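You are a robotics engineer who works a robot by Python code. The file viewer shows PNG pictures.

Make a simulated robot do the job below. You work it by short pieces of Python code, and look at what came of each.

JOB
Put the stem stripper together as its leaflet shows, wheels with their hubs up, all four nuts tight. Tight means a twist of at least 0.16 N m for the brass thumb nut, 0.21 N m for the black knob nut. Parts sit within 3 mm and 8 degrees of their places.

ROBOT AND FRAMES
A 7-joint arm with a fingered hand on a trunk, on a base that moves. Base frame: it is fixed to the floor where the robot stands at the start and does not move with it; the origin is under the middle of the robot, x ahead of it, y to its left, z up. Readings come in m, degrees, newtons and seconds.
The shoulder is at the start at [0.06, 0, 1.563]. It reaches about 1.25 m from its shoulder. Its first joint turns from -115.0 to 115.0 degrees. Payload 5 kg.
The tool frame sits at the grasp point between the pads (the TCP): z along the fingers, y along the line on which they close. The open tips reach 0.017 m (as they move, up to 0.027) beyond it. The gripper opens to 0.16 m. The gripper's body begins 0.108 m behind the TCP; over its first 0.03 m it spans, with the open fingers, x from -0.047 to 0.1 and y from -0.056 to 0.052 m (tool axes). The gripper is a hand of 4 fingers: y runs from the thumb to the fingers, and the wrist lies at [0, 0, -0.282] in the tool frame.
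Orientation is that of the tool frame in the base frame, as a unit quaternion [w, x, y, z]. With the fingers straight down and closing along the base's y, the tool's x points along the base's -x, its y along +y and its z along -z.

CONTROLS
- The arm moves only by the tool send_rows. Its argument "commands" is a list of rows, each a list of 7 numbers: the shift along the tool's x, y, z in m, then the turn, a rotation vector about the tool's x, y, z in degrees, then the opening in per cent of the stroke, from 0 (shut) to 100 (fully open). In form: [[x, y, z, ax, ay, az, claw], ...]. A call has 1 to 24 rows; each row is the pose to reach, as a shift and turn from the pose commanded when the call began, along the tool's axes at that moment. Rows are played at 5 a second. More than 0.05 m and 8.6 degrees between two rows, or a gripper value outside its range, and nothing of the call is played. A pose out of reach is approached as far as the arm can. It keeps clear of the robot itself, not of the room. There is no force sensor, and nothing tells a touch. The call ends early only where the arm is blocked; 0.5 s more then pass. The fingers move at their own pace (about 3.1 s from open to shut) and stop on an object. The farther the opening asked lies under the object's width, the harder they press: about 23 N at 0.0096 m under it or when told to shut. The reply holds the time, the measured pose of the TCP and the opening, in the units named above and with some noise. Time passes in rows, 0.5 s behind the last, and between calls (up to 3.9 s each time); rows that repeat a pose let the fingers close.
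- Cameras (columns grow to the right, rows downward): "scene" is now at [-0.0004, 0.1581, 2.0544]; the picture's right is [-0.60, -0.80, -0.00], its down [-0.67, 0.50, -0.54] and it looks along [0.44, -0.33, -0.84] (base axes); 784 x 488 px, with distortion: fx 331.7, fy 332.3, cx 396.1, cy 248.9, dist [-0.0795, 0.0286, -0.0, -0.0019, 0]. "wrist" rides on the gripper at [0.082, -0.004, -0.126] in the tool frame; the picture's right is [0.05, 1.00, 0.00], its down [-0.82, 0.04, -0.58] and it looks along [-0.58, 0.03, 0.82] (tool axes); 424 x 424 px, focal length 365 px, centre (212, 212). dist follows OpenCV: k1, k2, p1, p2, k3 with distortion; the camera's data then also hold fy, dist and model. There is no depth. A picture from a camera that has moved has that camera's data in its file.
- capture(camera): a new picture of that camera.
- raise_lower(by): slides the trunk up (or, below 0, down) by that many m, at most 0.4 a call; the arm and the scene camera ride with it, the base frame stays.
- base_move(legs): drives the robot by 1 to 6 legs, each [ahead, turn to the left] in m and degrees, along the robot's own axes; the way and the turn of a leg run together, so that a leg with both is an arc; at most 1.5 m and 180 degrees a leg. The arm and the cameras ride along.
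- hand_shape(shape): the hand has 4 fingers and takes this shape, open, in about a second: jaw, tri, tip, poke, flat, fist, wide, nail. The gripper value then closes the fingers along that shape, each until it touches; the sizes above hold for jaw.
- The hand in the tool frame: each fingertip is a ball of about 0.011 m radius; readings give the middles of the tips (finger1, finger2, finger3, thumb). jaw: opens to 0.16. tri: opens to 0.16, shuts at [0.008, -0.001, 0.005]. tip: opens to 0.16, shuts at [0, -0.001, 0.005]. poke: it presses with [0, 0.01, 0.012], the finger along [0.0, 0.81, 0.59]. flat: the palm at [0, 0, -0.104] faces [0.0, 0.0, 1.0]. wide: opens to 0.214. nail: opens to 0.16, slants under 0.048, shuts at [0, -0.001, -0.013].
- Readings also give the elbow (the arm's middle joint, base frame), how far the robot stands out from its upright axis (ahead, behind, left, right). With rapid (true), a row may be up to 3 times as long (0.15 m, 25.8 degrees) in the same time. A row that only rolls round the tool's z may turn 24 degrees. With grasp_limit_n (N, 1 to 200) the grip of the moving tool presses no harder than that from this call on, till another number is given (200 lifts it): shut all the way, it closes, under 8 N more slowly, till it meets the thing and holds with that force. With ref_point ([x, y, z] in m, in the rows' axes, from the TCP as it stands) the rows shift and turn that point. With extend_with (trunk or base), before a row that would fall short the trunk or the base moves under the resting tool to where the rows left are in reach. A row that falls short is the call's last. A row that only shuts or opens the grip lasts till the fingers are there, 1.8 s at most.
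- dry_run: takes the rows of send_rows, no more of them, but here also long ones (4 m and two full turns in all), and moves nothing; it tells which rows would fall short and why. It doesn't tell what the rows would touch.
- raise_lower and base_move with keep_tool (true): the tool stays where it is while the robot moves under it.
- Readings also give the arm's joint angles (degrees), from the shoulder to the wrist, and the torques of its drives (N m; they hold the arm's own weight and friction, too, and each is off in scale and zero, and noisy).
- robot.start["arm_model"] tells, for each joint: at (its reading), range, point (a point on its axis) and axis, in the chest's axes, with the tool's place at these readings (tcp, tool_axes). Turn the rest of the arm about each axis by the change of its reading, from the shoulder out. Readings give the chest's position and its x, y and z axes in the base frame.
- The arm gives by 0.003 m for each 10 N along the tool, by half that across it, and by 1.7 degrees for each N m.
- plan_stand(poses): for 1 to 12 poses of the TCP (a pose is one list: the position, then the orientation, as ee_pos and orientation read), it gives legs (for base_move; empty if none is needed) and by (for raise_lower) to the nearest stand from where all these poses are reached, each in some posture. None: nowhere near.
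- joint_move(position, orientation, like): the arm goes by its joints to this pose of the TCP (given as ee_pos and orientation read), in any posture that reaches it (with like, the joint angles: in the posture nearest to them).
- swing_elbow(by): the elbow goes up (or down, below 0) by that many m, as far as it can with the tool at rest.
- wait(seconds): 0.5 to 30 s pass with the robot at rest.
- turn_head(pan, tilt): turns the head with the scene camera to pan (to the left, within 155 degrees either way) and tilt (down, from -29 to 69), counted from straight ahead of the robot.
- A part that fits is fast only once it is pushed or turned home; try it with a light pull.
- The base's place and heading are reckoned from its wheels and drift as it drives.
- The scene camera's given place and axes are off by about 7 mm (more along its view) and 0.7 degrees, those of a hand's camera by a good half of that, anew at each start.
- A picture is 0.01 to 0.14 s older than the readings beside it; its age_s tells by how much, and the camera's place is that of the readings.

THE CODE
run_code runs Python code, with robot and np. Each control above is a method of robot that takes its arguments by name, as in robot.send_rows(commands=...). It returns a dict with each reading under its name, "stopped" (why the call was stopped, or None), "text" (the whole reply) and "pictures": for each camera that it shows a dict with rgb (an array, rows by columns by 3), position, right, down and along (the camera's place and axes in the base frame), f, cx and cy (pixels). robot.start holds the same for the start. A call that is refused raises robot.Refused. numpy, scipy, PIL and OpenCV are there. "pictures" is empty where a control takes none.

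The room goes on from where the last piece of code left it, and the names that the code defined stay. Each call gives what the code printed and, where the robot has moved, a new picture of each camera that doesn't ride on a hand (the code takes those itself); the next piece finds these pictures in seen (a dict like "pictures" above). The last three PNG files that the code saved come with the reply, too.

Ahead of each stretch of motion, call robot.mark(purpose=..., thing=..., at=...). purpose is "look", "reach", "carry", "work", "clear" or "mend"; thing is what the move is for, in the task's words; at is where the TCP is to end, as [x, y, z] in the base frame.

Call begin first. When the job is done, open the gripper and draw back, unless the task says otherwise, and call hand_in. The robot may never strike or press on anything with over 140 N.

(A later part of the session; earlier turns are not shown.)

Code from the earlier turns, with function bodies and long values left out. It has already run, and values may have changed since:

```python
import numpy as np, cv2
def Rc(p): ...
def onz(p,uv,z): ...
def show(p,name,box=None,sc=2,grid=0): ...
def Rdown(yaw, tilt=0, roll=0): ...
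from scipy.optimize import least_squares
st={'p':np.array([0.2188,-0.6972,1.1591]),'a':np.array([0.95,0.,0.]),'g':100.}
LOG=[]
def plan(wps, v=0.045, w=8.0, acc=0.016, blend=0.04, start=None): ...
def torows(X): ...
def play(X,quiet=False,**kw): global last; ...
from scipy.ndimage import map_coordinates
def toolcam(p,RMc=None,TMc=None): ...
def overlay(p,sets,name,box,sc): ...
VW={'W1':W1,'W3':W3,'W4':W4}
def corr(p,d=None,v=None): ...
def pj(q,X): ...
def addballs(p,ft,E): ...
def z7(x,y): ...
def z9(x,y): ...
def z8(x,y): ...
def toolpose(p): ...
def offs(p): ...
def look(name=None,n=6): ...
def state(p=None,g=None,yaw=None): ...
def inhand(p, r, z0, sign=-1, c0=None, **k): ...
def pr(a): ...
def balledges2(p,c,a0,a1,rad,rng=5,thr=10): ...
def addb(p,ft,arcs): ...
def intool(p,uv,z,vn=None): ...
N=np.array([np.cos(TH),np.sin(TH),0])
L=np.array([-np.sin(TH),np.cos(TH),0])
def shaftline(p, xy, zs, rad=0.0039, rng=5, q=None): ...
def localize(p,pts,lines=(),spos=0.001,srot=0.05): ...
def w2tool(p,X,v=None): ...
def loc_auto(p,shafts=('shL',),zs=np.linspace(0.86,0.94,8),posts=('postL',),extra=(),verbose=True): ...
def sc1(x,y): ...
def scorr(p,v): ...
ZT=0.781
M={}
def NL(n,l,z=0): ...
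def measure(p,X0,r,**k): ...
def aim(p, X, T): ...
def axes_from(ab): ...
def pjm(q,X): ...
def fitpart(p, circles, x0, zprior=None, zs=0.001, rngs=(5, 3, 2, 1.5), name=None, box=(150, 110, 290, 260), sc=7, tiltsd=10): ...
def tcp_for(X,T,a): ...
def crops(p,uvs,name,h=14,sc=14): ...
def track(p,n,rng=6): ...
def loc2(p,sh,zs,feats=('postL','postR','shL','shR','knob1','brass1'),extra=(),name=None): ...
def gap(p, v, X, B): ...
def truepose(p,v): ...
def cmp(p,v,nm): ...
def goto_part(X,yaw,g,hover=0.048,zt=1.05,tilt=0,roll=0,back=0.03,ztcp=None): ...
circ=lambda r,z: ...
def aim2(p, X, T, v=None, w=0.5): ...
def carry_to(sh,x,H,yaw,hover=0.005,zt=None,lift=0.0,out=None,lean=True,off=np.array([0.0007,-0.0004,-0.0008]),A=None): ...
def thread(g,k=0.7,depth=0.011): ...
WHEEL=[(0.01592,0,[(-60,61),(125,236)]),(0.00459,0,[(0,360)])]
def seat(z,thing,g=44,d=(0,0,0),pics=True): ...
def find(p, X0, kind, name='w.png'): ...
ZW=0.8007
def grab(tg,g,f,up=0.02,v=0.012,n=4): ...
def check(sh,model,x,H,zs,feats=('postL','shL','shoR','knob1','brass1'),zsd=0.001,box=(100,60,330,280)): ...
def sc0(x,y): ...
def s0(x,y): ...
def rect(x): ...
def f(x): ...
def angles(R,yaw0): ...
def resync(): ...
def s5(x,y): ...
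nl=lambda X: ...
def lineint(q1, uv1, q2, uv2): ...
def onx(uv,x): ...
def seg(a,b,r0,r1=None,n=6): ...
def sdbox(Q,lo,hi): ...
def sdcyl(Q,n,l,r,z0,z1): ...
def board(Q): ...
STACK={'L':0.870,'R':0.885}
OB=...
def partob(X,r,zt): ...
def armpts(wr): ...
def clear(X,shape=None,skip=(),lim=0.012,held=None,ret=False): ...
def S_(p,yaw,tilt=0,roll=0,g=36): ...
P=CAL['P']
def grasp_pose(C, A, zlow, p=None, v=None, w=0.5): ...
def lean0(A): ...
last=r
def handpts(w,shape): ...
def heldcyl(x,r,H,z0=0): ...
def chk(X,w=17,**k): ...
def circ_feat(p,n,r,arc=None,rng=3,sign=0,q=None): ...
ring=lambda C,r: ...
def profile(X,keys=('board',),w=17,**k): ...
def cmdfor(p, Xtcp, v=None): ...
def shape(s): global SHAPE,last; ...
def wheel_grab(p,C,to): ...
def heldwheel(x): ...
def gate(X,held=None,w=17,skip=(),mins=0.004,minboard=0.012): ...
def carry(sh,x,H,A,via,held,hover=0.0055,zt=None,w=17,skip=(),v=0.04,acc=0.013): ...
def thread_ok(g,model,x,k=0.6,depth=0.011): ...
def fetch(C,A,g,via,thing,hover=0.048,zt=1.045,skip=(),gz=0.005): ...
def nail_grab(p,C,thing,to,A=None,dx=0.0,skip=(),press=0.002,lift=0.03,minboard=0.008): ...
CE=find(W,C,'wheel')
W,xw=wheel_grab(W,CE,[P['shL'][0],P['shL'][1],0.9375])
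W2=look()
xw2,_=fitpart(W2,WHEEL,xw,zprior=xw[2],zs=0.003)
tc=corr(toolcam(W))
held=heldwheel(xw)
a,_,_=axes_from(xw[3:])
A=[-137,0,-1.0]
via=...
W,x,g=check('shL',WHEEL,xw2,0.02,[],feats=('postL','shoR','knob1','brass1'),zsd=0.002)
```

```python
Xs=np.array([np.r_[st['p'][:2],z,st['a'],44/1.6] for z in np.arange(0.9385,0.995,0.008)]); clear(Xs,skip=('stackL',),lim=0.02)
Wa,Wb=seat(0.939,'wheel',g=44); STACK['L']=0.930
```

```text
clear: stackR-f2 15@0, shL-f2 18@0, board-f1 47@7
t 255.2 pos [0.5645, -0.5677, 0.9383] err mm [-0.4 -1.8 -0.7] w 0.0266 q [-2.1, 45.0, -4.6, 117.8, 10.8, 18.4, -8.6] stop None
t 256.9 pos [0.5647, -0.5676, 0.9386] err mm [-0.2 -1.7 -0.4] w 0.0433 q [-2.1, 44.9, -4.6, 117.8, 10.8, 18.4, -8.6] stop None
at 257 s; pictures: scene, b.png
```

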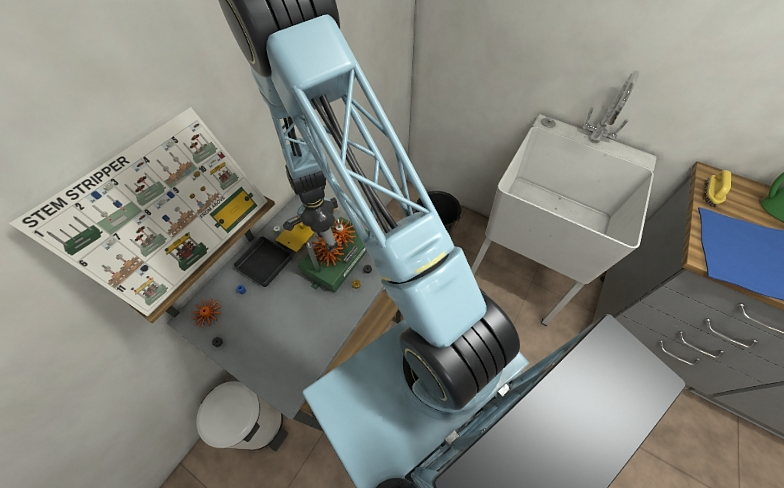

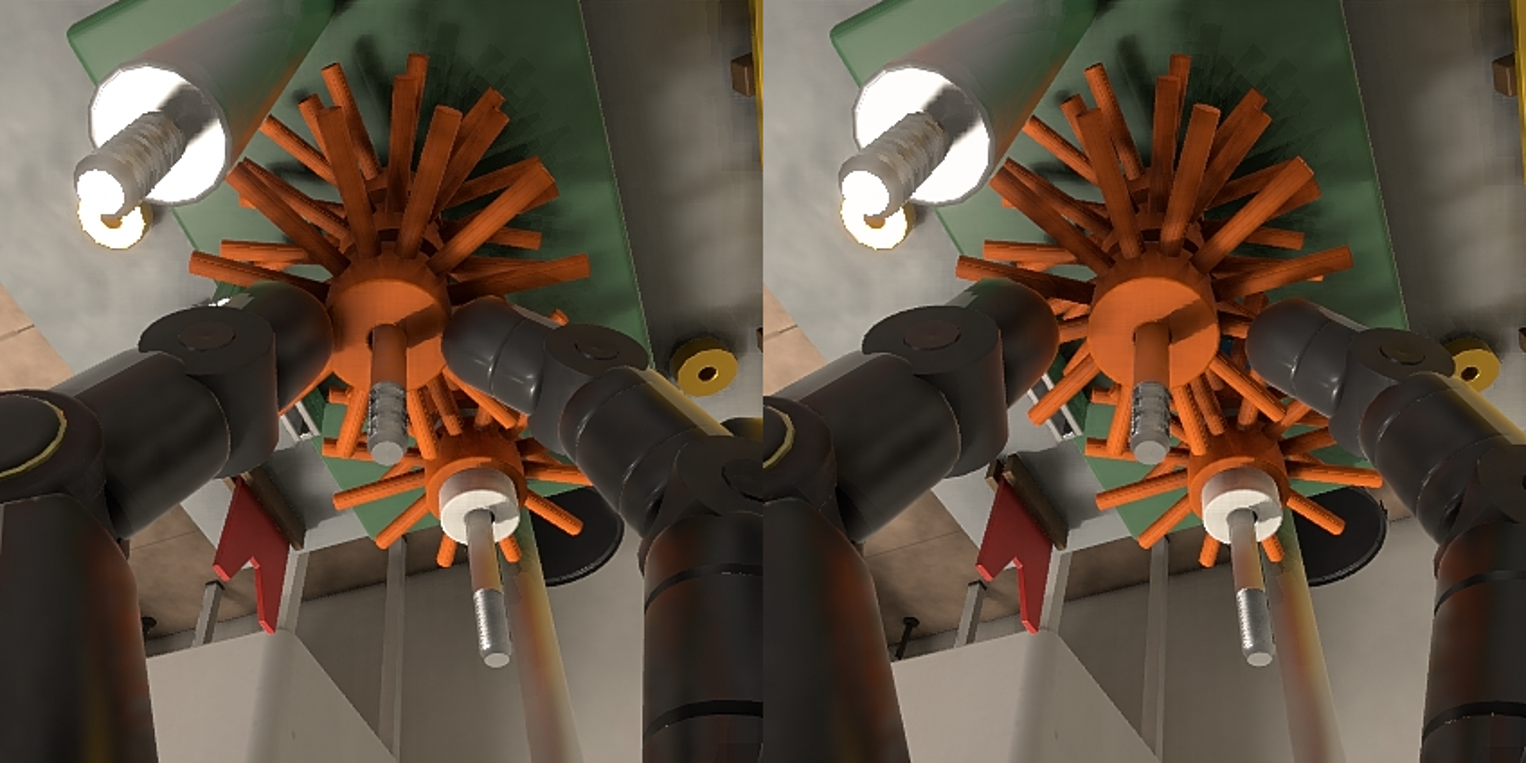

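```python
CF=np.r_[M['wheelF'][:2],ZW]
BT=np.array([0,-0.0015,0.005])
def mn(b,ex=()): 
    k=min((k for k in b if k not in ex),key=lambda k:b[k][0]); return '%s-%s %.0f'%(k,b[k][1],b[k][0]*1000)
for yaw in (-35,-21.5,-10,0):
    for tilt in (34,38,42,46):
        R=Rdown(yaw,tilt,0); T=CF+[0,0,-0.0005]-R@BT
        b=clear(np.array([S_(T,yaw,tilt,0,44),S_(T+[0,0,0.025],yaw,tilt,0,28)]),shape='tip',skip=('wheelF',),ret=True)
        print(yaw,tilt,'board %.0f %s'%(b['board'][0]*1000,b['board'][1]),mn(b,('board',)),'|',mn(b,('board','table')))
print()
for yaw in range(20,-301,-15):
    tilt=42;R=Rdown(yaw,tilt,0)
    Xs=np.array([S_(np.r_[P['shR'][:2],z]-R@BT,yaw,tilt,0,44) for z in(0.945,0.96,0.98,1.0)])
    b=clear(Xs,shape='tip',skip=('stackR','shR'),ret=True); print(yaw,mn(b),'| board %.0f'%(b['board'][0]*1000))
```

```text
-35 34 board -15 neck table-th 7 | standposts-f3 10
-35 38 board 2 neck table-th 7 | standposts-f3 11
-35 42 board 19 neck table-th 7 | standposts-f3 13
-35 46 board 37 arm table-th 7 | standposts-f3 14
-21.5 34 board -10 neck table-th 7 | standposts-f3 34
-21.5 38 board 7 neck table-th 7 | standposts-f3 35
-21.5 42 board 25 neck table-th 7 | knob2-f1 36
-21.5 46 board 42 arm table-th 7 | knob2-f1 30
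-10 34 board -13 neck table-th 7 | knob2-f1 33
-10 38 board 4 neck table-f1 6 | knob2-f1 29
-10 42 board 21 neck table-f1 4 | knob2-f1 25
-10 46 board 38 arm table-f1 3 | knob2-f1 20
0 34 board -20 neck table-f1 5 | knob2-f1 20
0 38 board -5 neck table-f1 2 | knob2-f1 16
0 42 board 12 neck table-f1 -0 | knob2-f1 13
0 46 board 29 arm table-f1 -3 | knob2-f1 9

20 postR-th -11 | board 169
5 postR-th -21 | board 166
-10 postR-th -6 | board 138
-25 postL-f3 3 | board 106
-40 postL-f1 -8 | board 76
-55 shL-f2 -4 | board 50
-70 shL-f2 9 | board 40
-85 postL-palm 12 | board 53
-100 postL-palm 10 | board 59
-115 postL-cam -7 | board 56
-130 postL-palm 7 | board 38
-145 board-neck 12 | board 12
-160 board-neck -17 | board -17
-175 board-neck -30 | board -30
-190 shL-th 0 | board 8
-205 postR-f2 -2 | board 51
-220 postR-f2 -13 | board 79
-235 postR-f2 -14 | board 81
-250 postR-f2 -9 | board 92
-265 postR-f2 1 | board 108
-280 postR-f2 15 | board 127
-295 postR-palm 16 | board 145
at 257 s; pictures: none, as the robot has not moved
```

```python
for yaw in (-225,-215,-208,-201.5,-195,-188,-180,-170):
    for tilt in (-42,-46):
        R=Rdown(yaw,tilt,0); T=CF+[0,0,-0.0005]-R@BT
        b=clear(np.array([S_(T,yaw,tilt,0,44),S_(T,yaw,tilt,0,28),S_(T+[0,0,0.025],yaw,tilt,0,28)]),shape='tip',skip=('wheelF',),ret=True)
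        print(yaw,tilt,'board %.0f %s'%(b['board'][0]*1000,b['board'][1]),mn(b,('board',)),'|',mn(b,('board','table')))
print()
for yaw in list(range(-60,-301,-10)):
    tilt=-43;R=Rdown(yaw,tilt,0)
    Xs=np.array([S_(np.r_[P['shR'][:2],z]-R@BT,yaw,tilt,0,44) for z in(0.945,0.96,0.98,1.0)])
    b=clear(Xs,shape='tip',skip=('stackR','shR'),ret=True); print(yaw,mn(b),'| board %.0f'%(b['board'][0]*1000))
for yaw in list(range(-72,-105,-4)):
    tilt=42;R=Rdown(yaw,tilt,0)
    Xs=np.array([S_(np.r_[P['shR'][:2],z]-R@BT,yaw,tilt,0,44) for z in(0.945,0.96,0.98,1.0)])
    b=clear(Xs,shape='tip',skip=('stackR','shR'),ret=True); print('+',yaw,mn(b),'| board %.0f'%(b['board'][0]*1000))
```

```text
-225 -42 board 10 neck table-f3 -11 | blue2-f1 14
-225 -46 board 28 arm table-f3 -12 | blue2-f1 14
-215 -42 board 20 neck table-f3 -11 | blue2-f3 -4
-215 -46 board 37 arm table-f3 -12 | blue2-f3 -4
-208 -42 board 24 neck blue2-f3 -20 | blue2-f3 -20
-208 -46 board 41 arm blue2-f3 -20 | blue2-f3 -20
-201.5 -42 board 25 neck blue2-f3 -17 | blue2-f3 -17
-201.5 -46 board 42 arm blue2-f3 -16 | blue2-f3 -16
-195 -42 board 23 neck table-f3 -11 | blue2-f3 -10
-195 -46 board 41 arm table-f3 -12 | blue2-f3 -10
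-188 -42 board 19 neck table-f3 -11 | blue2-f3 -1
-188 -46 board 36 arm table-f3 -12 | blue2-f3 -3
-180 -42 board 11 neck table-f3 -11 | blue2-f3 10
-180 -46 board 28 arm table-f3 -12 | blue2-f3 6
-170 -42 board -3 neck table-f3 -11 | wall-f1 17
-170 -46 board 14 arm table-f3 -12 | blue2-f3 17

-60 postR-th -14 | board 55
-70 postR-th -10 | board 44
-80 postR-th -6 | board 40
-90 postR-th 1 | board 48
-100 postR-th 10 | board 64
-110 postR-palm 15 | board 84
-120 postR-palm 16 | board 105
-130 postR-f2 7 | board 126
-140 postR-f2 -2 | board 147
-150 postR-f2 -8 | board 165
-160 postR-f2 -11 | board 170
-170 postR-f2 -16 | board 167
-180 postR-f2 -14 | board 162
-190 postR-f2 -7 | board 156
-200 postR-f2 -1 | board 151
-210 shL-th 4 | board 146
-220 shL-th -6 | board 136
-230 shL-th -10 | board 123
-240 shL-th -4 | board 110
-250 shL-th 6 | board 99
-260 shL-th 16 | board 89
-270 postL-palm 5 | board 82
-280 postL-palm 7 | board 79
-290 postL-box -0 | board 79
-300 postL-box 1 | board 59
+ -72 shL-f2 11 | board 41
+ -76 shL-f2 15 | board 43
+ -80 postL-f1 17 | board 48
+ -84 postL-palm 13 | board 52
+ -88 postL-palm 8 | board 57
+ -92 postL-palm 7 | board 62
+ -96 postL-palm 8 | board 60
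+ -100 postL-palm 10 | board 59
+ -104 postL-cam 3 | board 57
at 257 s; pictures: none, as the robot has not moved
```

```python
for s,r in LOG:
    ft=r.get('fingertips')
    if ft is None: continue
    ft=np.array(ft)
    if abs(ft[0,1]-ft[1,1])>0.02: print(r['time'],'g %.1f'%(s['g']*1.6),'w',r['grip_width'],'z %.3f'%s['p'][2],ft[0,1:],ft[2,1:],ft[1,1:],ft[3,1:])
print(last['text'])
```

```text
18.5 g 36.0 w 0.0447 z 1.070 [ 0.1253 -0.0146] [ 0.1252 -0.015 ] [ 0.0283 -0.0122] [-0.0329 -0.014 ]
103.9 g 34.0 w 0.0362 z 0.950 [ 0.1186 -0.009 ] [ 0.1208 -0.011 ] [0.0271 0.0065] [-0.0321  0.004 ]
107.2 g 34.0 w 0.0343 z 0.800 [ 0.1249 -0.0153] [ 0.1222 -0.0126] [0.0271 0.0065] [-0.0307  0.0035]
109.0 g 16.0 w 0.0179 z 0.800 [ 0.1069 -0.0018] [ 0.1118 -0.0036] [0.0151 0.0053] [-0.022   0.0043]
110.4 g 16.0 w 0.0164 z 0.830 [ 0.1247 -0.014 ] [ 0.1235 -0.0134] [0.0186 0.0065] [-0.0211  0.004 ]
114.3 g 34.0 w 0.0355 z 0.812 [ 0.1227 -0.0132] [ 0.1227 -0.0121] [ 0.0272 -0.0124] [-0.0343 -0.0132]
115.8 g 34.0 w 0.0336 z 0.780 [ 0.1227 -0.0132] [ 0.1227 -0.0121] [ 0.0272 -0.0124] [-0.0282 -0.0134]
118.2 g 0.0 w 0.0162 z 0.780 [ 0.1171 -0.0085] [0.1041 0.0008] [ 0.0187 -0.0123] [-0.0228 -0.0134]
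119.8 g 0.0 w 0.0162 z 0.820 [ 0.1103 -0.0026] [0.1004 0.0023] [ 0.0187 -0.0123] [-0.0228 -0.0134]
123.0 g 0.0 w 0.0162 z 1.035 [ 0.1089 -0.002 ] [0.1004 0.0023] [ 0.0187 -0.0123] [-0.0228 -0.0134]
126.2 g 0.0 w 0.0162 z 0.979 [ 0.1089 -0.002 ] [0.1004 0.0023] [ 0.0187 -0.0123] [-0.0228 -0.0134]
127.9 g 0.0 w 0.0162 z 0.961 [ 0.1089 -0.002 ] [0.1004 0.0023] [ 0.0187 -0.0123] [-0.0228 -0.0134]
129.8 g 0.0 w 0.0162 z 0.887 [ 0.1089 -0.002 ] [0.1004 0.0023] [ 0.0171 -0.0113] [-0.0225 -0.0152]
131.6 g 34.0 w 0.0341 z 0.887 [ 0.1216 -0.0123] [ 0.1218 -0.0126] [ 0.0277 -0.012 ] [-0.0302 -0.0149]
136.4 g 34.0 w 0.0341 z 0.825 [ 0.1246 -0.0156] [ 0.1214 -0.0116] [ 0.0277 -0.012 ] [-0.0302 -0.0149]
140.0 g 0.0 w 0.0164 z 0.780 [ 0.1091 -0.0014] [ 0.1171 -0.0083] [ 0.0165 -0.0126] [-0.023  -0.0135]
141.3 g 0.0 w 0.0148 z 0.805 [ 0.107  -0.0012] [ 0.1051 -0.0001] [ 0.0165 -0.0126] [-0.0219 -0.0136]
143.1 g 0.0 w 0.0148 z 0.817 [ 0.107  -0.0012] [0.1016 0.0015] [ 0.0165 -0.0126] [-0.0219 -0.0136]
147.9 g 0.0 w 0.0143 z 0.980 [ 0.107  -0.0012] [0.1003 0.0018] [ 0.0153 -0.0114] [-0.0219 -0.0136]
149.6 g 0.0 w 0.0143 z 0.962 [ 0.107  -0.0012] [0.1003 0.0018] [ 0.0153 -0.0114] [-0.0219 -0.0136]
151.8 g 0.0 w 0.0142 z 0.885 [ 0.107  -0.0012] [0.1003 0.0018] [ 0.0153 -0.0114] [-0.0219 -0.0136]
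153.3 g 36.0 w 0.0347 z 0.885 [ 0.1222 -0.0133] [ 0.1242 -0.0146] [ 0.028  -0.0124] [-0.0311 -0.0131]
156.4 g 36.0 w 0.0349 z 0.980 [ 0.1248 -0.0145] [ 0.1255 -0.015 ] [ 0.028  -0.0124] [-0.0311 -0.0131]
199.7 g 34.0 w 0.0406 z 0.825 [ 0.1239 -0.0136] [ 0.1217 -0.0125] [ 0.0237 -0.0121] [-0.0346 -0.0104]
203.8 g 0.0 w 0.0173 z 0.778 [ 0.1045 -0.0003] [ 0.1166 -0.0091] [ 0.0171 -0.0119] [-0.0229 -0.0139]
205.2 g 0.0 w 0.0171 z 0.808 [0.0992 0.0023] [0.1008 0.0017] [ 0.0171 -0.0119] [-0.0229 -0.0139]
210.1 g 0.0 w 0.0173 z 0.978 [0.0992 0.0023] [0.1008 0.0017] [ 0.0171 -0.0119] [-0.0229 -0.0139]
211.7 g 0.0 w 0.0161 z 0.961 [0.0992 0.0023] [0.1008 0.0017] [ 0.0154 -0.0135] [-0.0229 -0.0139]
212.8 g 0.0 w 0.0163 z 0.941 [0.0992 0.0023] [0.1008 0.0017] [ 0.0154 -0.0135] [-0.0229 -0.0139]
214.3 g 0.0 w 0.0148 z 0.905 [0.0992 0.0023] [0.1008 0.0017] [ 0.0176 -0.0117] [-0.0212 -0.0141]
216.7 g 34.0 w 0.0337 z 0.905 [ 0.1248 -0.0153] [ 0.1222 -0.0124] [ 0.0266 -0.0126] [-0.0303 -0.0137]
221.6 g 34.0 w 0.0338 z 0.825 [ 0.1248 -0.0153] [ 0.1222 -0.0124] [ 0.0266 -0.0126] [-0.0303 -0.0137]
225.3 g 0.0 w 0.0182 z 0.780 [0.1011 0.0022] [ 0.1114 -0.004 ] [ 0.0179 -0.012 ] [-0.0232 -0.0145]
226.7 g 0.0 w 0.0182 z 0.810 [0.1002 0.0026] [ 0.1114 -0.004 ] [ 0.0179 -0.012 ] [-0.0232 -0.0145]
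231.9 g 0.0 w 0.0181 z 0.978 [0.1002 0.0026] [ 0.1114 -0.004 ] [ 0.0179 -0.012 ] [-0.0232 -0.0145]
233.4 g 0.0 w 0.0179 z 0.961 [0.1002 0.0026] [ 0.1114 -0.004 ] [ 0.0179 -0.012 ] [-0.0232 -0.0145]
235.1 g 0.0 w 0.017 z 0.917 [0.1002 0.0026] [ 0.1114 -0.004 ] [ 0.0177 -0.0121] [-0.0236 -0.0135]
236.8 g 34.0 w 0.034 z 0.917 [ 0.1247 -0.0155] [ 0.1221 -0.0115] [ 0.0262 -0.0121] [-0.0305 -0.0144]
238.6 g 34.0 w 0.034 z 1.045 [ 0.1256 -0.0145] [ 0.1249 -0.0153] [ 0.0262 -0.0121] [-0.0305 -0.0144]
243.3 g 44.0 w 0.0454 z 0.849 [ 0.1266 -0.0144] [ 0.1249 -0.0153] [0.0319 0.0051] [-0.0351  0.004 ]
246.5 g 20.0 w 0.0272 z 0.806 [0.0966 0.0033] [0.096  0.0039] [0.0222 0.0053] [-0.0257  0.0043]
247.5 g 20.0 w 0.0269 z 0.826 [0.0965 0.004 ] [0.0947 0.0049] [0.0222 0.0053] [-0.0257  0.0043]
251.9 g 20.0 w 0.0269 z 1.005 [0.0965 0.004 ] [0.0947 0.0049] [0.0222 0.0053] [-0.0257  0.0043]
253.3 g 20.0 w 0.0269 z 0.994 [0.0965 0.004 ] [0.0947 0.0049] [0.0222 0.0053] [-0.0257  0.0043]
255.2 g 20.0 w 0.0266 z 0.939 [0.0965 0.004 ] [0.0947 0.0049] [0.0222 0.0053] [-0.0257  0.0043]
256.9 g 44.0 w 0.0433 z 0.939 [ 0.1206 -0.011 ] [ 0.125  -0.0141] [0.0317 0.0063] [-0.0345  0.0039]
time: 256.9
ee_pos: [0.5647, -0.5676, 0.9386]
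orientation: [-0.007, 0.929, 0.369, -0.002]
grip_width: 0.0433
shape: tip
fingertips: [[0.0301, 0.1206, -0.011], [0.0, 0.0317, 0.0063], [-0.0294, 0.125, -0.0141], [-0.0006, -0.0345, 0.0039]]
joint angles: [-2.1, 44.9, -4.6, 117.8, 10.8, 18.4, -8.6]
joint torques: [-1.44, -36.27, -2.83, -7.96, 0.0, 0.0, -0.36]
elbow: [0.4552, -0.4257, 1.6471]
joints allow a turn about the tool's z of: [230.0, -230.0]
trunk travel left (down, up): [-0.678, 0.312]
robot x, y, heading: [0.1311, -0.1256, -43.7]
stands out: [0.755, 0.31, 0.35, 0.35]
chest position: [0.1308, -0.1286, 1.3234]
chest axes: [[0.7224, -0.6915, -0.0001], [0.6915, 0.7224, -0.0001], [0.0001, 0.0, 1.0]]
head pan, tilt: [-36.8, 57.0]
at 257 s; pictures: none, as the robot has not moved
```

```python
AF=[-21.5,42,2]; RF=Rdown(*AF); TF=CF+[0,0,-0.0005]-RF@BT; nl(TF)
hov=TF-0.02*N+[0,0,0.035]
wF=[dict(p=np.r_[st['p'][:2],1.045],b=0.02),dict(p=NL(0.68,-0.22,1.05),yaw=-118,tilt=3,b=0.05),dict(p=NL(0.68,-0.02,0.95),yaw=-55,tilt=24,b=0.08),dict(p=NL(0.80,0.05,0.865),yaw=AF[0],tilt=AF[1],roll=AF[2],b=0.07),dict(p=hov,v=0.03)]
X=plan(wF); b=chk(X,skip=('stackL',),lim=0.03); profile(X)
def dry(X,n=24):
    idx=np.unique(np.linspace(0,len(X)-1,min(n,len(X))).round().astype(int)); r=robot.dry_run(commands=torows(X[idx])); print(r['text'][:900])
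dry(X)
```

```text
24 clear: board-f1 14@3, shL-f2 18@0, postL-f2 23@4, wheelF-th 28@23, stackR-f2 30@0
board [60, 49, 43, 14, 31, 45, 49, 51, 56, 65, 76, 89, 103, 113, 120, 124, 128, 125, 105, 84, 68, 62, 45, 37]
every row is in reach
fingertips at the last pose, as now bent (base frame): [[0.928, -0.176, 0.832], [0.927, -0.27, 0.836], [0.969, -0.189, 0.875], [0.902, -0.332, 0.835]]
at 257 s; pictures: scene
```

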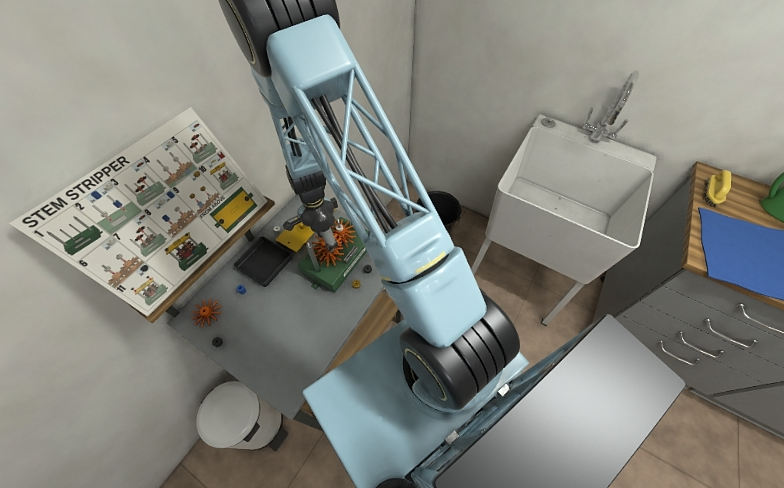

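```python
wF=[dict(p=np.r_[st['p'][:2],1.005],b=0.012),dict(p=NL(0.705,-0.305,1.048),yaw=-134,b=0.025),dict(p=NL(0.68,-0.20,1.05),yaw=-115,tilt=3,b=0.05),dict(p=NL(0.68,-0.02,0.95),yaw=-55,tilt=24,b=0.08),dict(p=NL(0.80,0.05,0.865),yaw=AF[0],tilt=AF[1],roll=AF[2],b=0.07),dict(p=hov,v=0.03)]
X=plan(wF); profile(X); gate(X,skip=('stackL',),mins=0.008,minboard=0.02)
robot.mark(purpose='reach',thing='wheel',at=[float(u) for u in TF])
play(X); W=look('WF'); show(W,'w.png',None,2,20)
```

```text
board [60, 49, 42, 27, 36, 46, 48, 50, 56, 65, 76, 90, 103, 113, 120, 124, 128, 125, 105, 84, 68, 62, 45, 37]
24 clear: shL-f2 18@0, board-f1 28@3
t 262.4 pos [0.9116, -0.2985, 0.8382] err mm [-0.1  0.8 -0.8] w 0.0433 q [-71.6, 76.9, -40.8, 109.3, -16.5, -36.8, -22.9] stop None
at 262 s; pictures: scene, w.png
```

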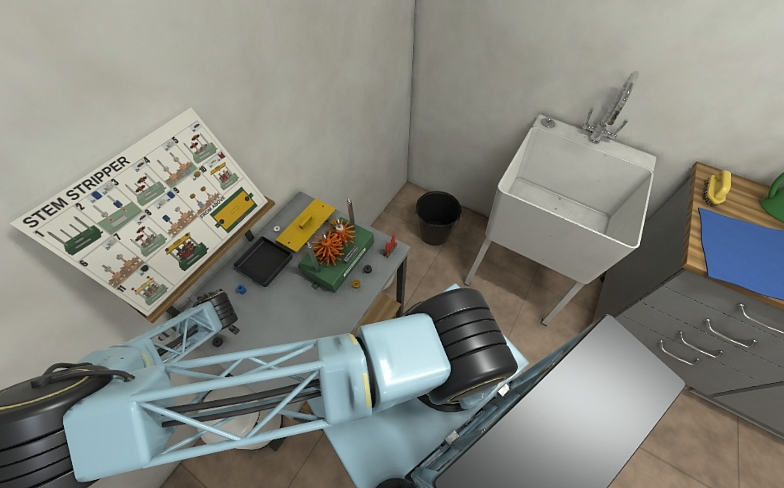

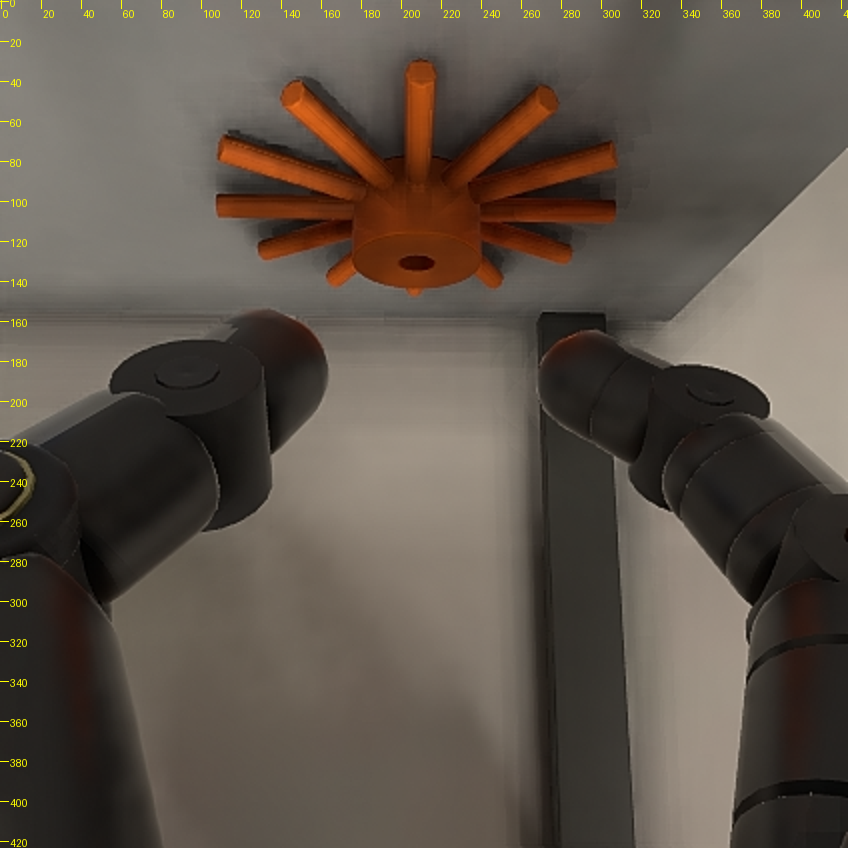

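```python
nl(last['elbow'])
q=corr(W)
print(onz(q,(207.6,131.0),ZW)); nl(onz(q,(207.6,131.0),ZW))
C0=onz(q,(207.6,131.0),ZW)
WHEELT=[(0.01592,0,[(0,360)]),(0.00459,0,[(0,360)])]
x0=np.r_[w2tool(W,C0),lean0(st['a'])]
def fitpart2(p,circles,x0,lean_sd=0.5,rngs=(4,2.5,1.5),name=None,box=(150,110,290,260),sc=7,zprior=None,zs=0.001,minc=5):
    # as fitpart, but the lean is held near its first value
    q=corr(toolcam(p)); im=p['rgb'].astype(np.float32); x=np.array(x0,float); l0=x[3:].copy()
    co=[__import__('scipy').ndimage.spline_filter(im[...,k]) for k in range(3)]
    val=lambda Q:np.stack([map_coordinates(c,[Q[...,1],Q[...,0]],prefilter=False,mode='nearest') for c in co],-1)
    R_=np.concatenate([[c[0]]*len(np.arange(a,b,5)) for c in circles for a,b in c[2]]); H_=np.concatenate([[c[1]]*len(np.arange(a,b,5)) for c in circles for a,b in c[2]])
    T_=np.radians(np.concatenate([np.arange(a,b,5) for c in circles for a,b in c[2]]))
    def model(x,dt=0):
        a,e1,e2=axes_from(x[3:]); return pjm(q,x[:3]+H_[:,None]*a+R_[:,None]*(np.cos(T_+dt)[:,None]*e1+np.sin(T_+dt)[:,None]*e2))
    for rng in rngs:
        m=model(x); t=model(x,0.01)-m; t/=np.linalg.norm(t,axis=1)[:,None]; nn=np.c_[t[:,1],-t[:,0]]
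        s=np.arange(-rng,rng+.01,0.1); Q=m[:,None]+nn[:,None]*s[None,:,None]
        g=np.linalg.norm(val(Q+.6*nn[:,None])-val(Q-.6*nn[:,None]),axis=-1); k=g.argmax(1); ok=(k>0)&(k<len(s)-1)&(g.max(1)>minc)
        e=Q[np.arange(len(k)),k]
        def f(x): return np.r_[(((model(x)-e)*nn).sum(1)/0.35)[ok],[(x[2]-zprior)/zs*2] if zprior is not None else []]
        def F(x):
            r=f(x); return np.r_[np.sign(r)*np.sqrt(np.log1p(r*r)),(x[3:]-l0)/np.radians(lean_sd)]
        so=least_squares(F,x,x_scale=[1e-3]*3+[.02]*2); x=so.x
    a,_,_=axes_from(x[3:])
    print('top',(x[:3]*1000).round(2),'lean',np.degrees(x[3:]).round(1),'med',(np.median(np.abs(f(x)))*.35).round(2),ok.sum(),'/',len(ok))
    if name: overlay(p,[(model(x),(0,255,0))],name,box,sc)
    return x,a
def tool2w(p,B,v=None):
    q=corr(p,v=v); tc=corr(toolcam(p)); return q['position']+Rc(q)@Rc(tc).T@(np.array(B)-tc['position'])
xf,_=fitpart2(W,WHEELT,x0,name='a.png',box=(100,20,320,160),sc=5); nl(tool2w(W,xf[:3]))
# table edge
for uv in [(420,76),(380,115),(336,158)]: nl(onz(q,uv,ZT))
```

```text
[ 0.9304 -0.3096  0.8007]
top [ 8.56 -4.94 45.13] lean [42.4 -2.2] med 0.15 140 / 144
at 262 s; pictures: a.png
```

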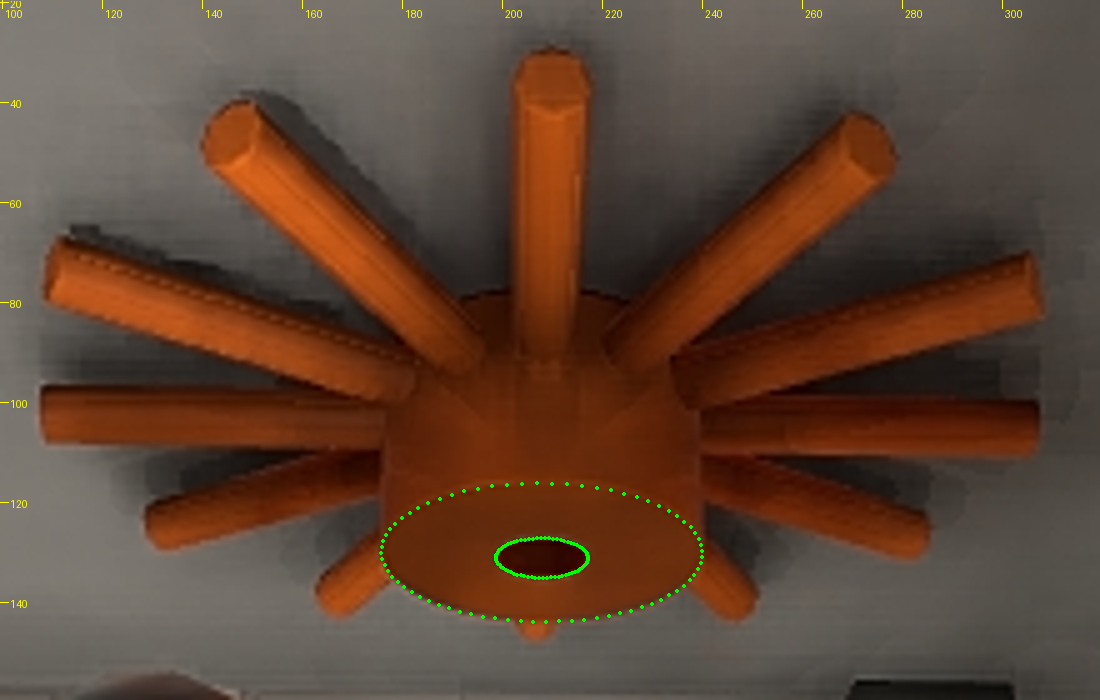

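```python
print('elbow',nl(last['elbow'])); print('by height',nl(C0)); Cf=tool2w(W,xf[:3]); print('by size',nl(Cf))
for uv in [(420,76),(380,115),(336,158)]: print(nl(onz(q,uv,ZT)))
print('cam',nl(q['position']), offs(W))
# spoke tips: radius from the upright picture
qe=corr(VW['WE']); 
for uv in [(187.5,43.5),(241.5,43),(305.5,115),(124,117)]: print(np.linalg.norm((onz(qe,uv,0.7855)-CE)[:2]))
a_,b_=onz(q,(107.7,102.2),0.7842),onz(q,(307.3,105.0),0.7842); print(np.linalg.norm(a_-b_),nl((a_+b_)/2))
print(last['fingertips'])
```

```text
elbow n 0.5682 l 0.2636 z 1.4048
by height n 0.9791 l 0.0534 z 0.8007
by size n 0.9808 l 0.0536 z 0.8000
n 0.9590 l 0.1507 z 0.7810
n 0.9965 l 0.1505 z 0.7810
n 1.0627 l 0.1503 z 0.7810
cam n 0.8126 l 0.0494 z 0.8792 (array([-0.0006,  0.0011,  0.0005]), array([ 0.1689, -0.0617,  0.1042]))
0.0500895946802856
0.05015935725153251
0.0500659226989501
0.04993311256065559
0.10194883398450329 n 0.9820 l 0.0537 z 0.7842
[[0.0306, 0.1231, -0.0133], [0.0, 0.0317, 0.0063], [-0.0297, 0.1247, -0.0152], [-0.0006, -0.0345, 0.0039]]
at 262 s; pictures: none, as the robot has not moved
```

```python
CF=NL(0.9804,0.0536,0.8003)
AF=[-21.5,42,0.8]; RF=Rdown(*AF); BT=np.array([0,-0.0017,0.0048])
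T=CF+[0,0,0.0003]-RF@BT; tg=cmdfor(W,T); print(nl(T),nl(tg))
X=plan([dict(p=tg+[0,0,0.016]-0.002*N,yaw=AF[0],tilt=AF[1],roll=AF[2],b=0.008),dict(p=tg,v=0.008)],v=0.02,acc=0.01)
gate(X,skip=('wheelF',),mins=0.003)
r=play(X); Wg=look(); xg,_=fitpart2(Wg,WHEELT,np.r_[w2tool(Wg,CF),lean0(st['a'])],name='a.png',box=(100,100,320,260),sc=5)
d=st['R']@(xg[:3]-BT); print('hub top from ball mid n,l,z',np.round([d@N*1000,d@L*1000,d[2]*1000],1))
```

```text
n 0.9772 l 0.0552 z 0.8042 n 0.9776 l 0.0547 z 0.8039
5 clear: table-th 6@4, board-arm 29@4
t 263.7 pos [0.9307, -0.3081, 0.8049] err mm [ 1.2 -0.2  1. ] w 0.0436 q [-70.4, 81.1, -40.4, 103.8, -14.8, -34.7, -23.2] stop None
top [-0.82 -3.41  6.32] lean [41.9  1.3] med 0.19 140 / 144
hub top from ball mid n,l,z [ 1.6 -1.7 -0.6]
at 264 s; pictures: scene, a.png
```

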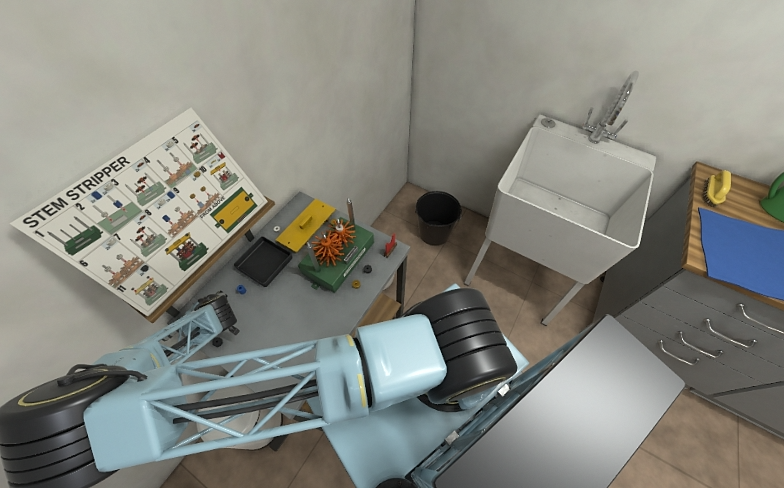

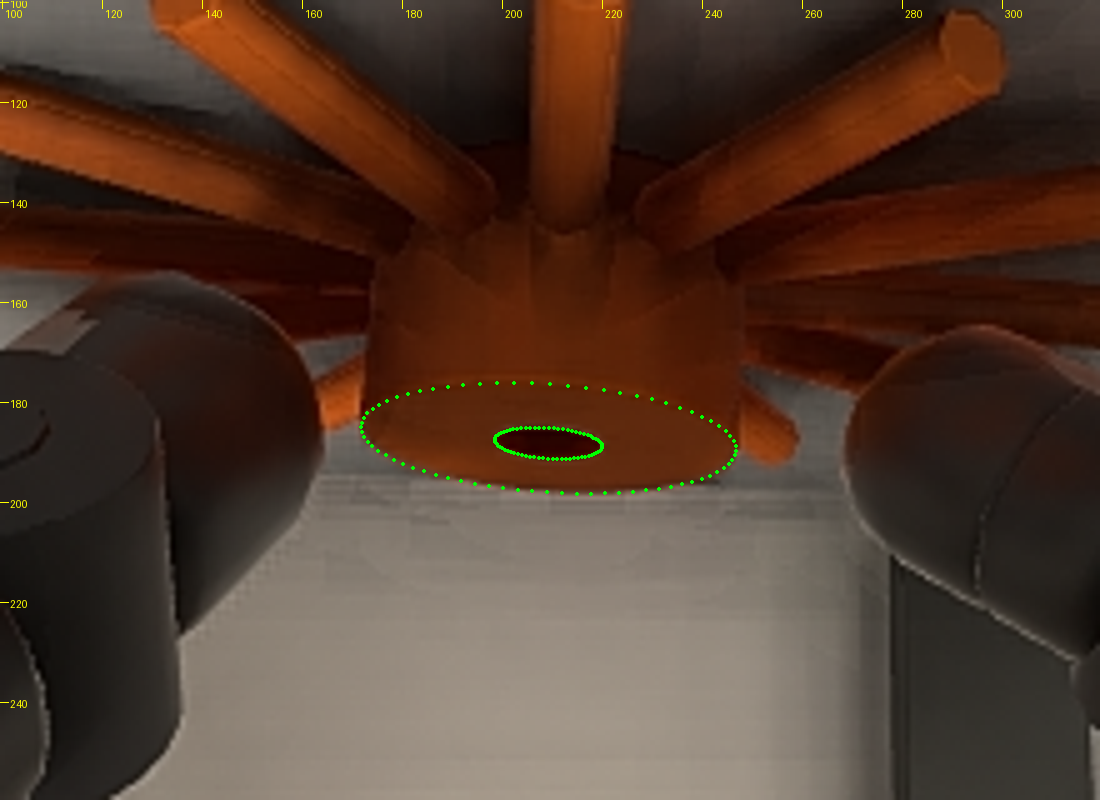

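```python
tg=st['p']+0.0011*N-0.0012*L+[0,0,0.0006]
r=play(np.array([state(tg,44)]+[state(tg,20)]*5),grasp_limit_n=6); print(r['fingertips']); W0=look()
x0,_=fitpart2(W0,[(0.01592,0,[(-60,61),(125,236)]),(0.00459,0,[(0,360)])],np.r_[-0.0003,-0.0015,0.006,lean0(st['a'])],lean_sd=3,name='b.png',box=(100,100,320,260),sc=5)
d=st['R']@(x0[:3]-BT); print('hub top from ball mid n,l,z',np.round([d@N*1000,d@L*1000,d[2]*1000],1))
```

```text
t 265.1 pos [0.9304, -0.3083, 0.8049] err mm [0.3 1.1 0.4] w 0.0296 q [-70.2, 81.0, -40.3, 103.8, -15.0, -34.7, -23.2] stop None
[[0.0301, 0.1178, -0.0076], [0.0, 0.0219, 0.0065], [-0.0306, 0.1133, -0.0058], [0.0, -0.0272, 0.0039]]
top [-1.83 -0.69  7.38] lean [41.9 -0.3] med 0.17 114 / 120
hub top from ball mid n,l,z [ 3.1  1.  -0.7]
at 265 s; pictures: scene, b.png
```

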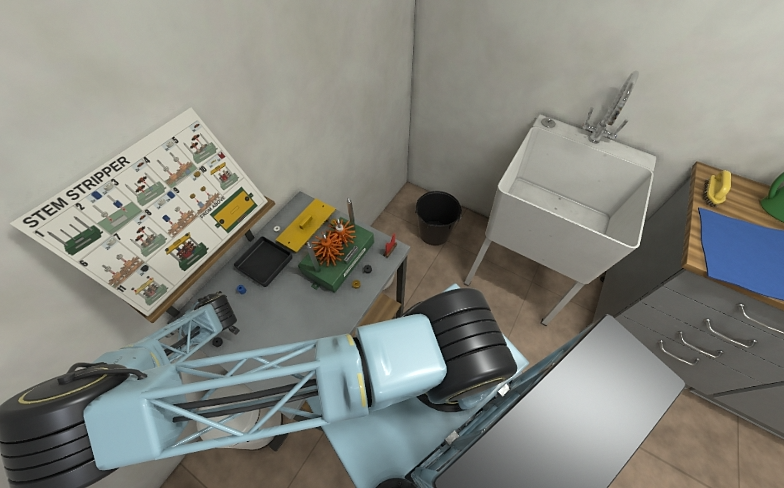

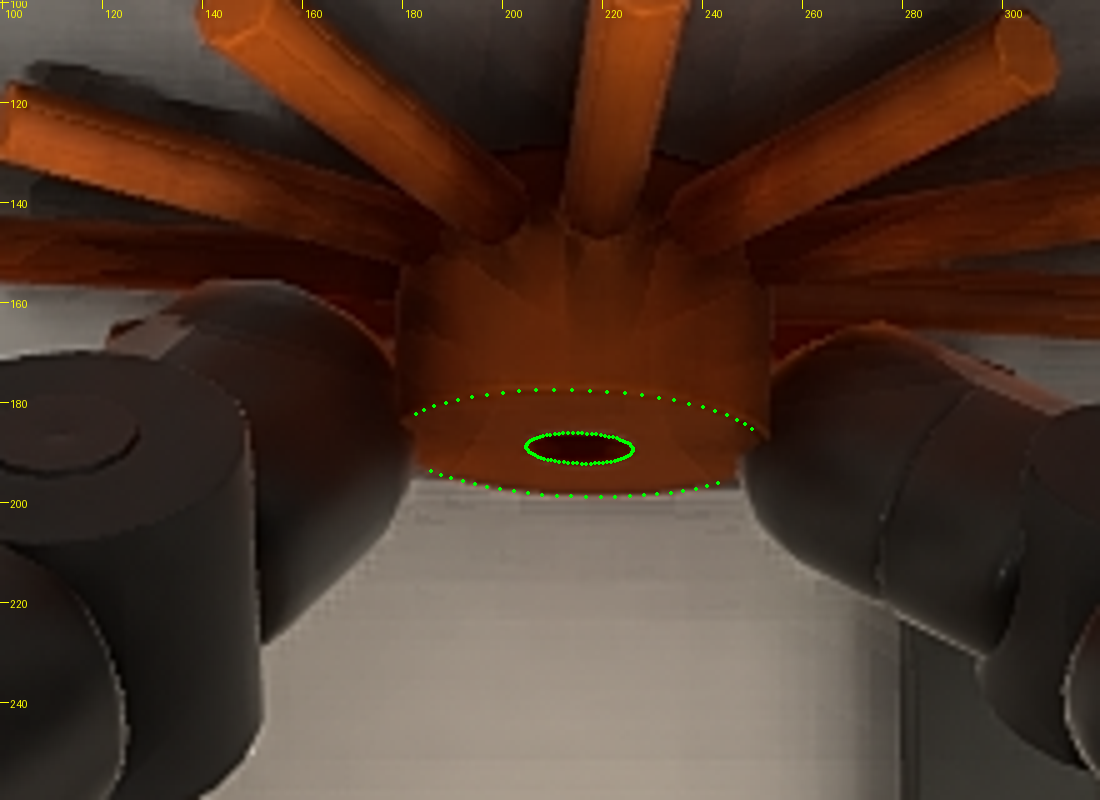

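```python
robot.mark(purpose='carry',thing='wheel',at=[float(P['shR'][0]),float(P['shR'][1]),0.95])
r=play(np.vstack([[state()]*1,plan([dict(d=np.array([0,0,0.02])-0.004*N,v=0.007)])])); print(r['fingertips']); W=look()
xw,a=fitpart2(W,WHEEL,x0,lean_sd=4,name='a.png',box=(100,100,320,260),sc=5)
d=st['R']@(xw[:3]-BT); print('hub top from ball mid n,l,z',np.round([d@N*1000,d@L*1000,d[2]*1000],1), 'axis',st['R']@a)
show(W,'w.png',None,2,20)
```

```text
t 266.4 pos [0.9276, -0.3068, 0.8238] err mm [ 1.3  1.1 -0.7] w 0.0291 q [-70.5, 78.8, -40.6, 105.7, -16.1, -34.7, -23.4] stop None
[[0.0303, 0.1048, -0.0013], [0.0, 0.0219, 0.0065], [-0.0302, 0.104, -0.0001], [0.0007, -0.0259, 0.0041]]
top [-1.83 -0.56  7.37] lean [42.  -0.6] med 0.11 119 / 120
hub top from ball mid n,l,z [ 3.1  1.2 -0.7] axis [ 0.002   0.0031 -1.    ]
at 266 s; pictures: scene, a.png, w.png
```

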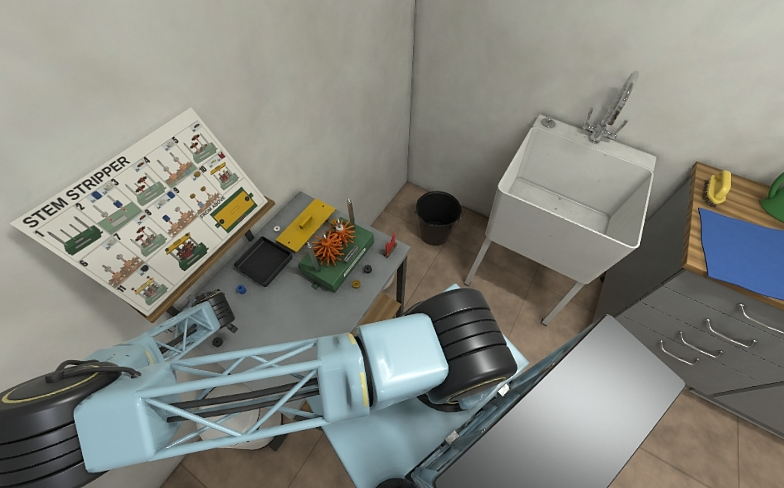

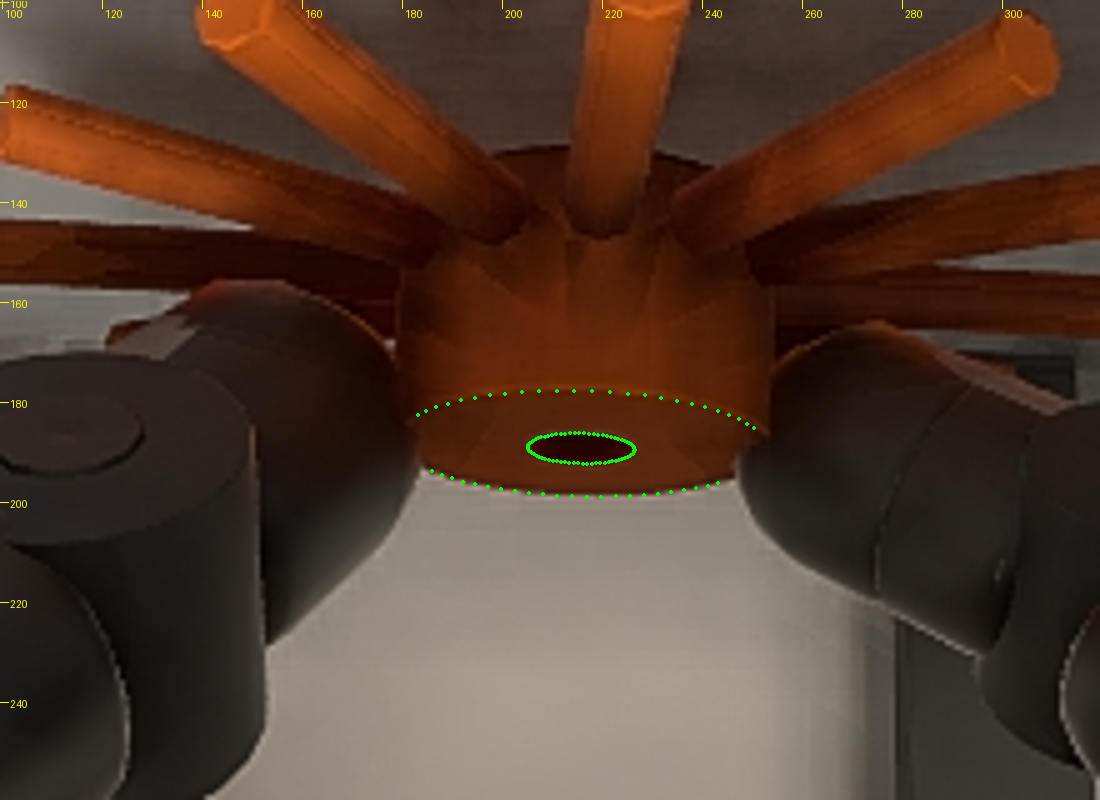

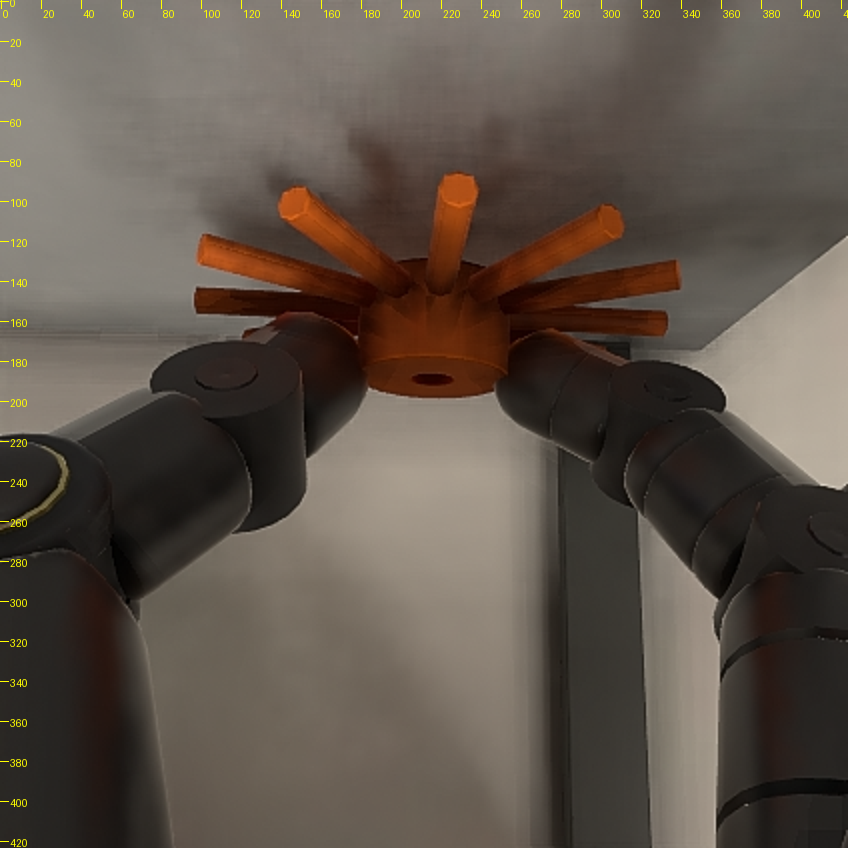

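```python
OB.pop('wheelF',None)
tc=corr(toolcam(W))
tips={-3:(97,149.5),-2:(101.2,123.5),-1:(146.6,100.6),0:(228.0,94.2),1:(304.0,110.0),2:(337.2,136.5),3:(331.8,161.0)}
crops(W,list(tips.values()),'b.png',h=13,sc=8)
def spk(x,k):
    a,e1,e2=axes_from(x[3:5]); t=x[5]+np.radians(30*k); return x[:3]+a*x[6]+0.05007*(np.cos(t)*e1+np.sin(t)*e2)
def f(x): return np.r_[np.concatenate([(pj(tc,spk(x,k))-np.array(uv))/0.5 for k,uv in tips.items()]),(pj(tc,x[:3])-pj(tc,xw[:3]))/0.1]
so=least_squares(f,np.r_[xw,0.08,0.0155],x_scale=[1e-3]*3+[.02]*3+[1e-3]); print((so.x[:3]*1000).round(2),np.degrees(so.x[3:6]).round(1),so.x[6],so.fun.round(1))
held=heldwheel(xw)
for yaw in (-72,-76,-80,-84):
    A=[yaw,42,0.7]; a,_,_=axes_from(xw[3:]); t=tcp_for(P['shR']+[0,0,0.0055],xw[:3]+a*0.02,A)
    Xs=np.array([S_(t-[0,0,dz],*A,44) for dz in (-0.05,-0.02,0,0.02,0.035,0.0525)]); print(yaw,end=' '); clear(Xs,skip=('stackR','shR'),held=held,lim=0.022)
```

```text
[-0.29 -0.69  4.87] [42.4 -0.5  0.8] 0.015187452399759063 [ 3.8  0.  -1.   0.9 -0.9  0.3  0.7 -0.3  1.1 -0.6  2.2 -0.  -2.1 -0.1 -0.8 -0. ]
-72 clear: stackL-held 6@5, postR-held 9@2, shL-f2 10@5, postL-f1 13@5, board-f3 34@0
-76 clear: stackL-held 6@5, postR-held 9@2, shL-f2 13@5, postL-f1 15@5, board-f3 37@0
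-80 clear: stackL-held 6@5, postR-held 9@2, postL-f1 15@5, shL-f2 17@5, board-f1 39@0
-84 clear: stackL-held 6@5, postR-held 9@2, postL-palm 13@5, shL-held 18@3, board-f1 34@0
at 266 s; pictures: b.png
```

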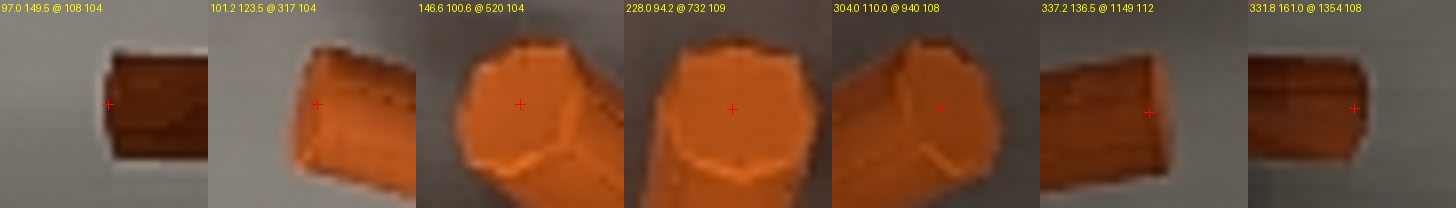

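```python
tips={-3:(97.9,149.8),-2:(100.7,124.0),-1:(146.2,101.3),0:(229.0,94.2),1:(305.3,110.1),2:(339.0,136.8),3:(331.9,161.2)}
def spk(x,k,r=0.05):
    a,e1,e2=axes_from(x[3:5]); t=x[5]+np.radians(30*k); return x[:3]+a*x[6]+r*(np.cos(t)*e1+np.sin(t)*e2)
so=least_squares(f,np.r_[xw,0.08,0.0155],x_scale=[1e-3]*3+[.02]*3+[1e-3]); print((so.x[:3]*1000).round(2),np.degrees(so.x[3:6]).round(1),so.x[6],so.fun.round(1))
for xx in (xw,so.x[:5]):
    a,e1,e2=axes_from(xx[3:5]); T_=np.radians(np.arange(360)); uv=pjm(tc,xx[:3]+a*0.009+0.016*(np.cos(T_)[:,None]*e1+np.sin(T_)[:,None]*e2)); print(uv[uv[:,0].argmin()],uv[uv[:,0].argmax()])
print(W['rgb'][166:169,174:184].astype(float).mean((0,2)).round(),W['rgb'][166:169,250:260].astype(float).mean((0,2)).round())
# same test on the hover picture, where the height of the wheel is known
Wh=VW['WF']; tips_h={-3:(108.2,102.2),-2:(110.2,73.7),-1:(146.0,46.8),0:(210.0,35.6),1:(273.6,49.0),2:(306.8,76.7),3:(306.9,105.0)}
def fh(x): return np.r_[np.concatenate([(pj(tc,spk(x,k))-np.array(uv))/0.5 for k,uv in tips_h.items()]),(pj(tc,x[:3])-pj(tc,xf[:3]))/0.1]
s2=least_squares(fh,np.r_[xf,0.0,0.0155],x_scale=[1e-3]*3+[.02]*3+[1e-3]); print((s2.x[:3]*1000).round(2),(xf[:3]*1000).round(2),np.degrees(s2.x[3:6]).round(1),s2.x[6],s2.fun.round(1),nl(tool2w(Wh,s2.x[:3])))
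```

```text
[ 0.18 -0.67  4.11] [42.6 -0.5  0.9] 0.014978629766839304 [ 0.9 -0.2 -1.   0.3 -0.3 -0.6 -0.2  0.3  0.4 -0.1  0.2  0.1 -1.3  0.1  0.3  0. ]
[179.4251 167.437 ] [253.2431 169.0202]
[178.5567 166.5948] [254.2595 168.5201]
[31. 32. 31. 45. 53. 27. 20. 20. 22. 23.] [30. 27. 26. 25. 26.  9. 10. 10.  9. 10.]
[ 8.65 -4.92 44.94] [ 8.56 -4.94 45.13] [42.3 -2.2 -2.5] 0.014946670769386276 [ 0.8  0.2 -1.  -0.6 -1.  -0.5  0.4  0.8  0.  -0.1  0.2 -0.1 -1.5  0.4  0.5  0. ] n 0.9806 l 0.0536 z 0.8001
at 266 s; pictures: none, as the robot has not moved
```

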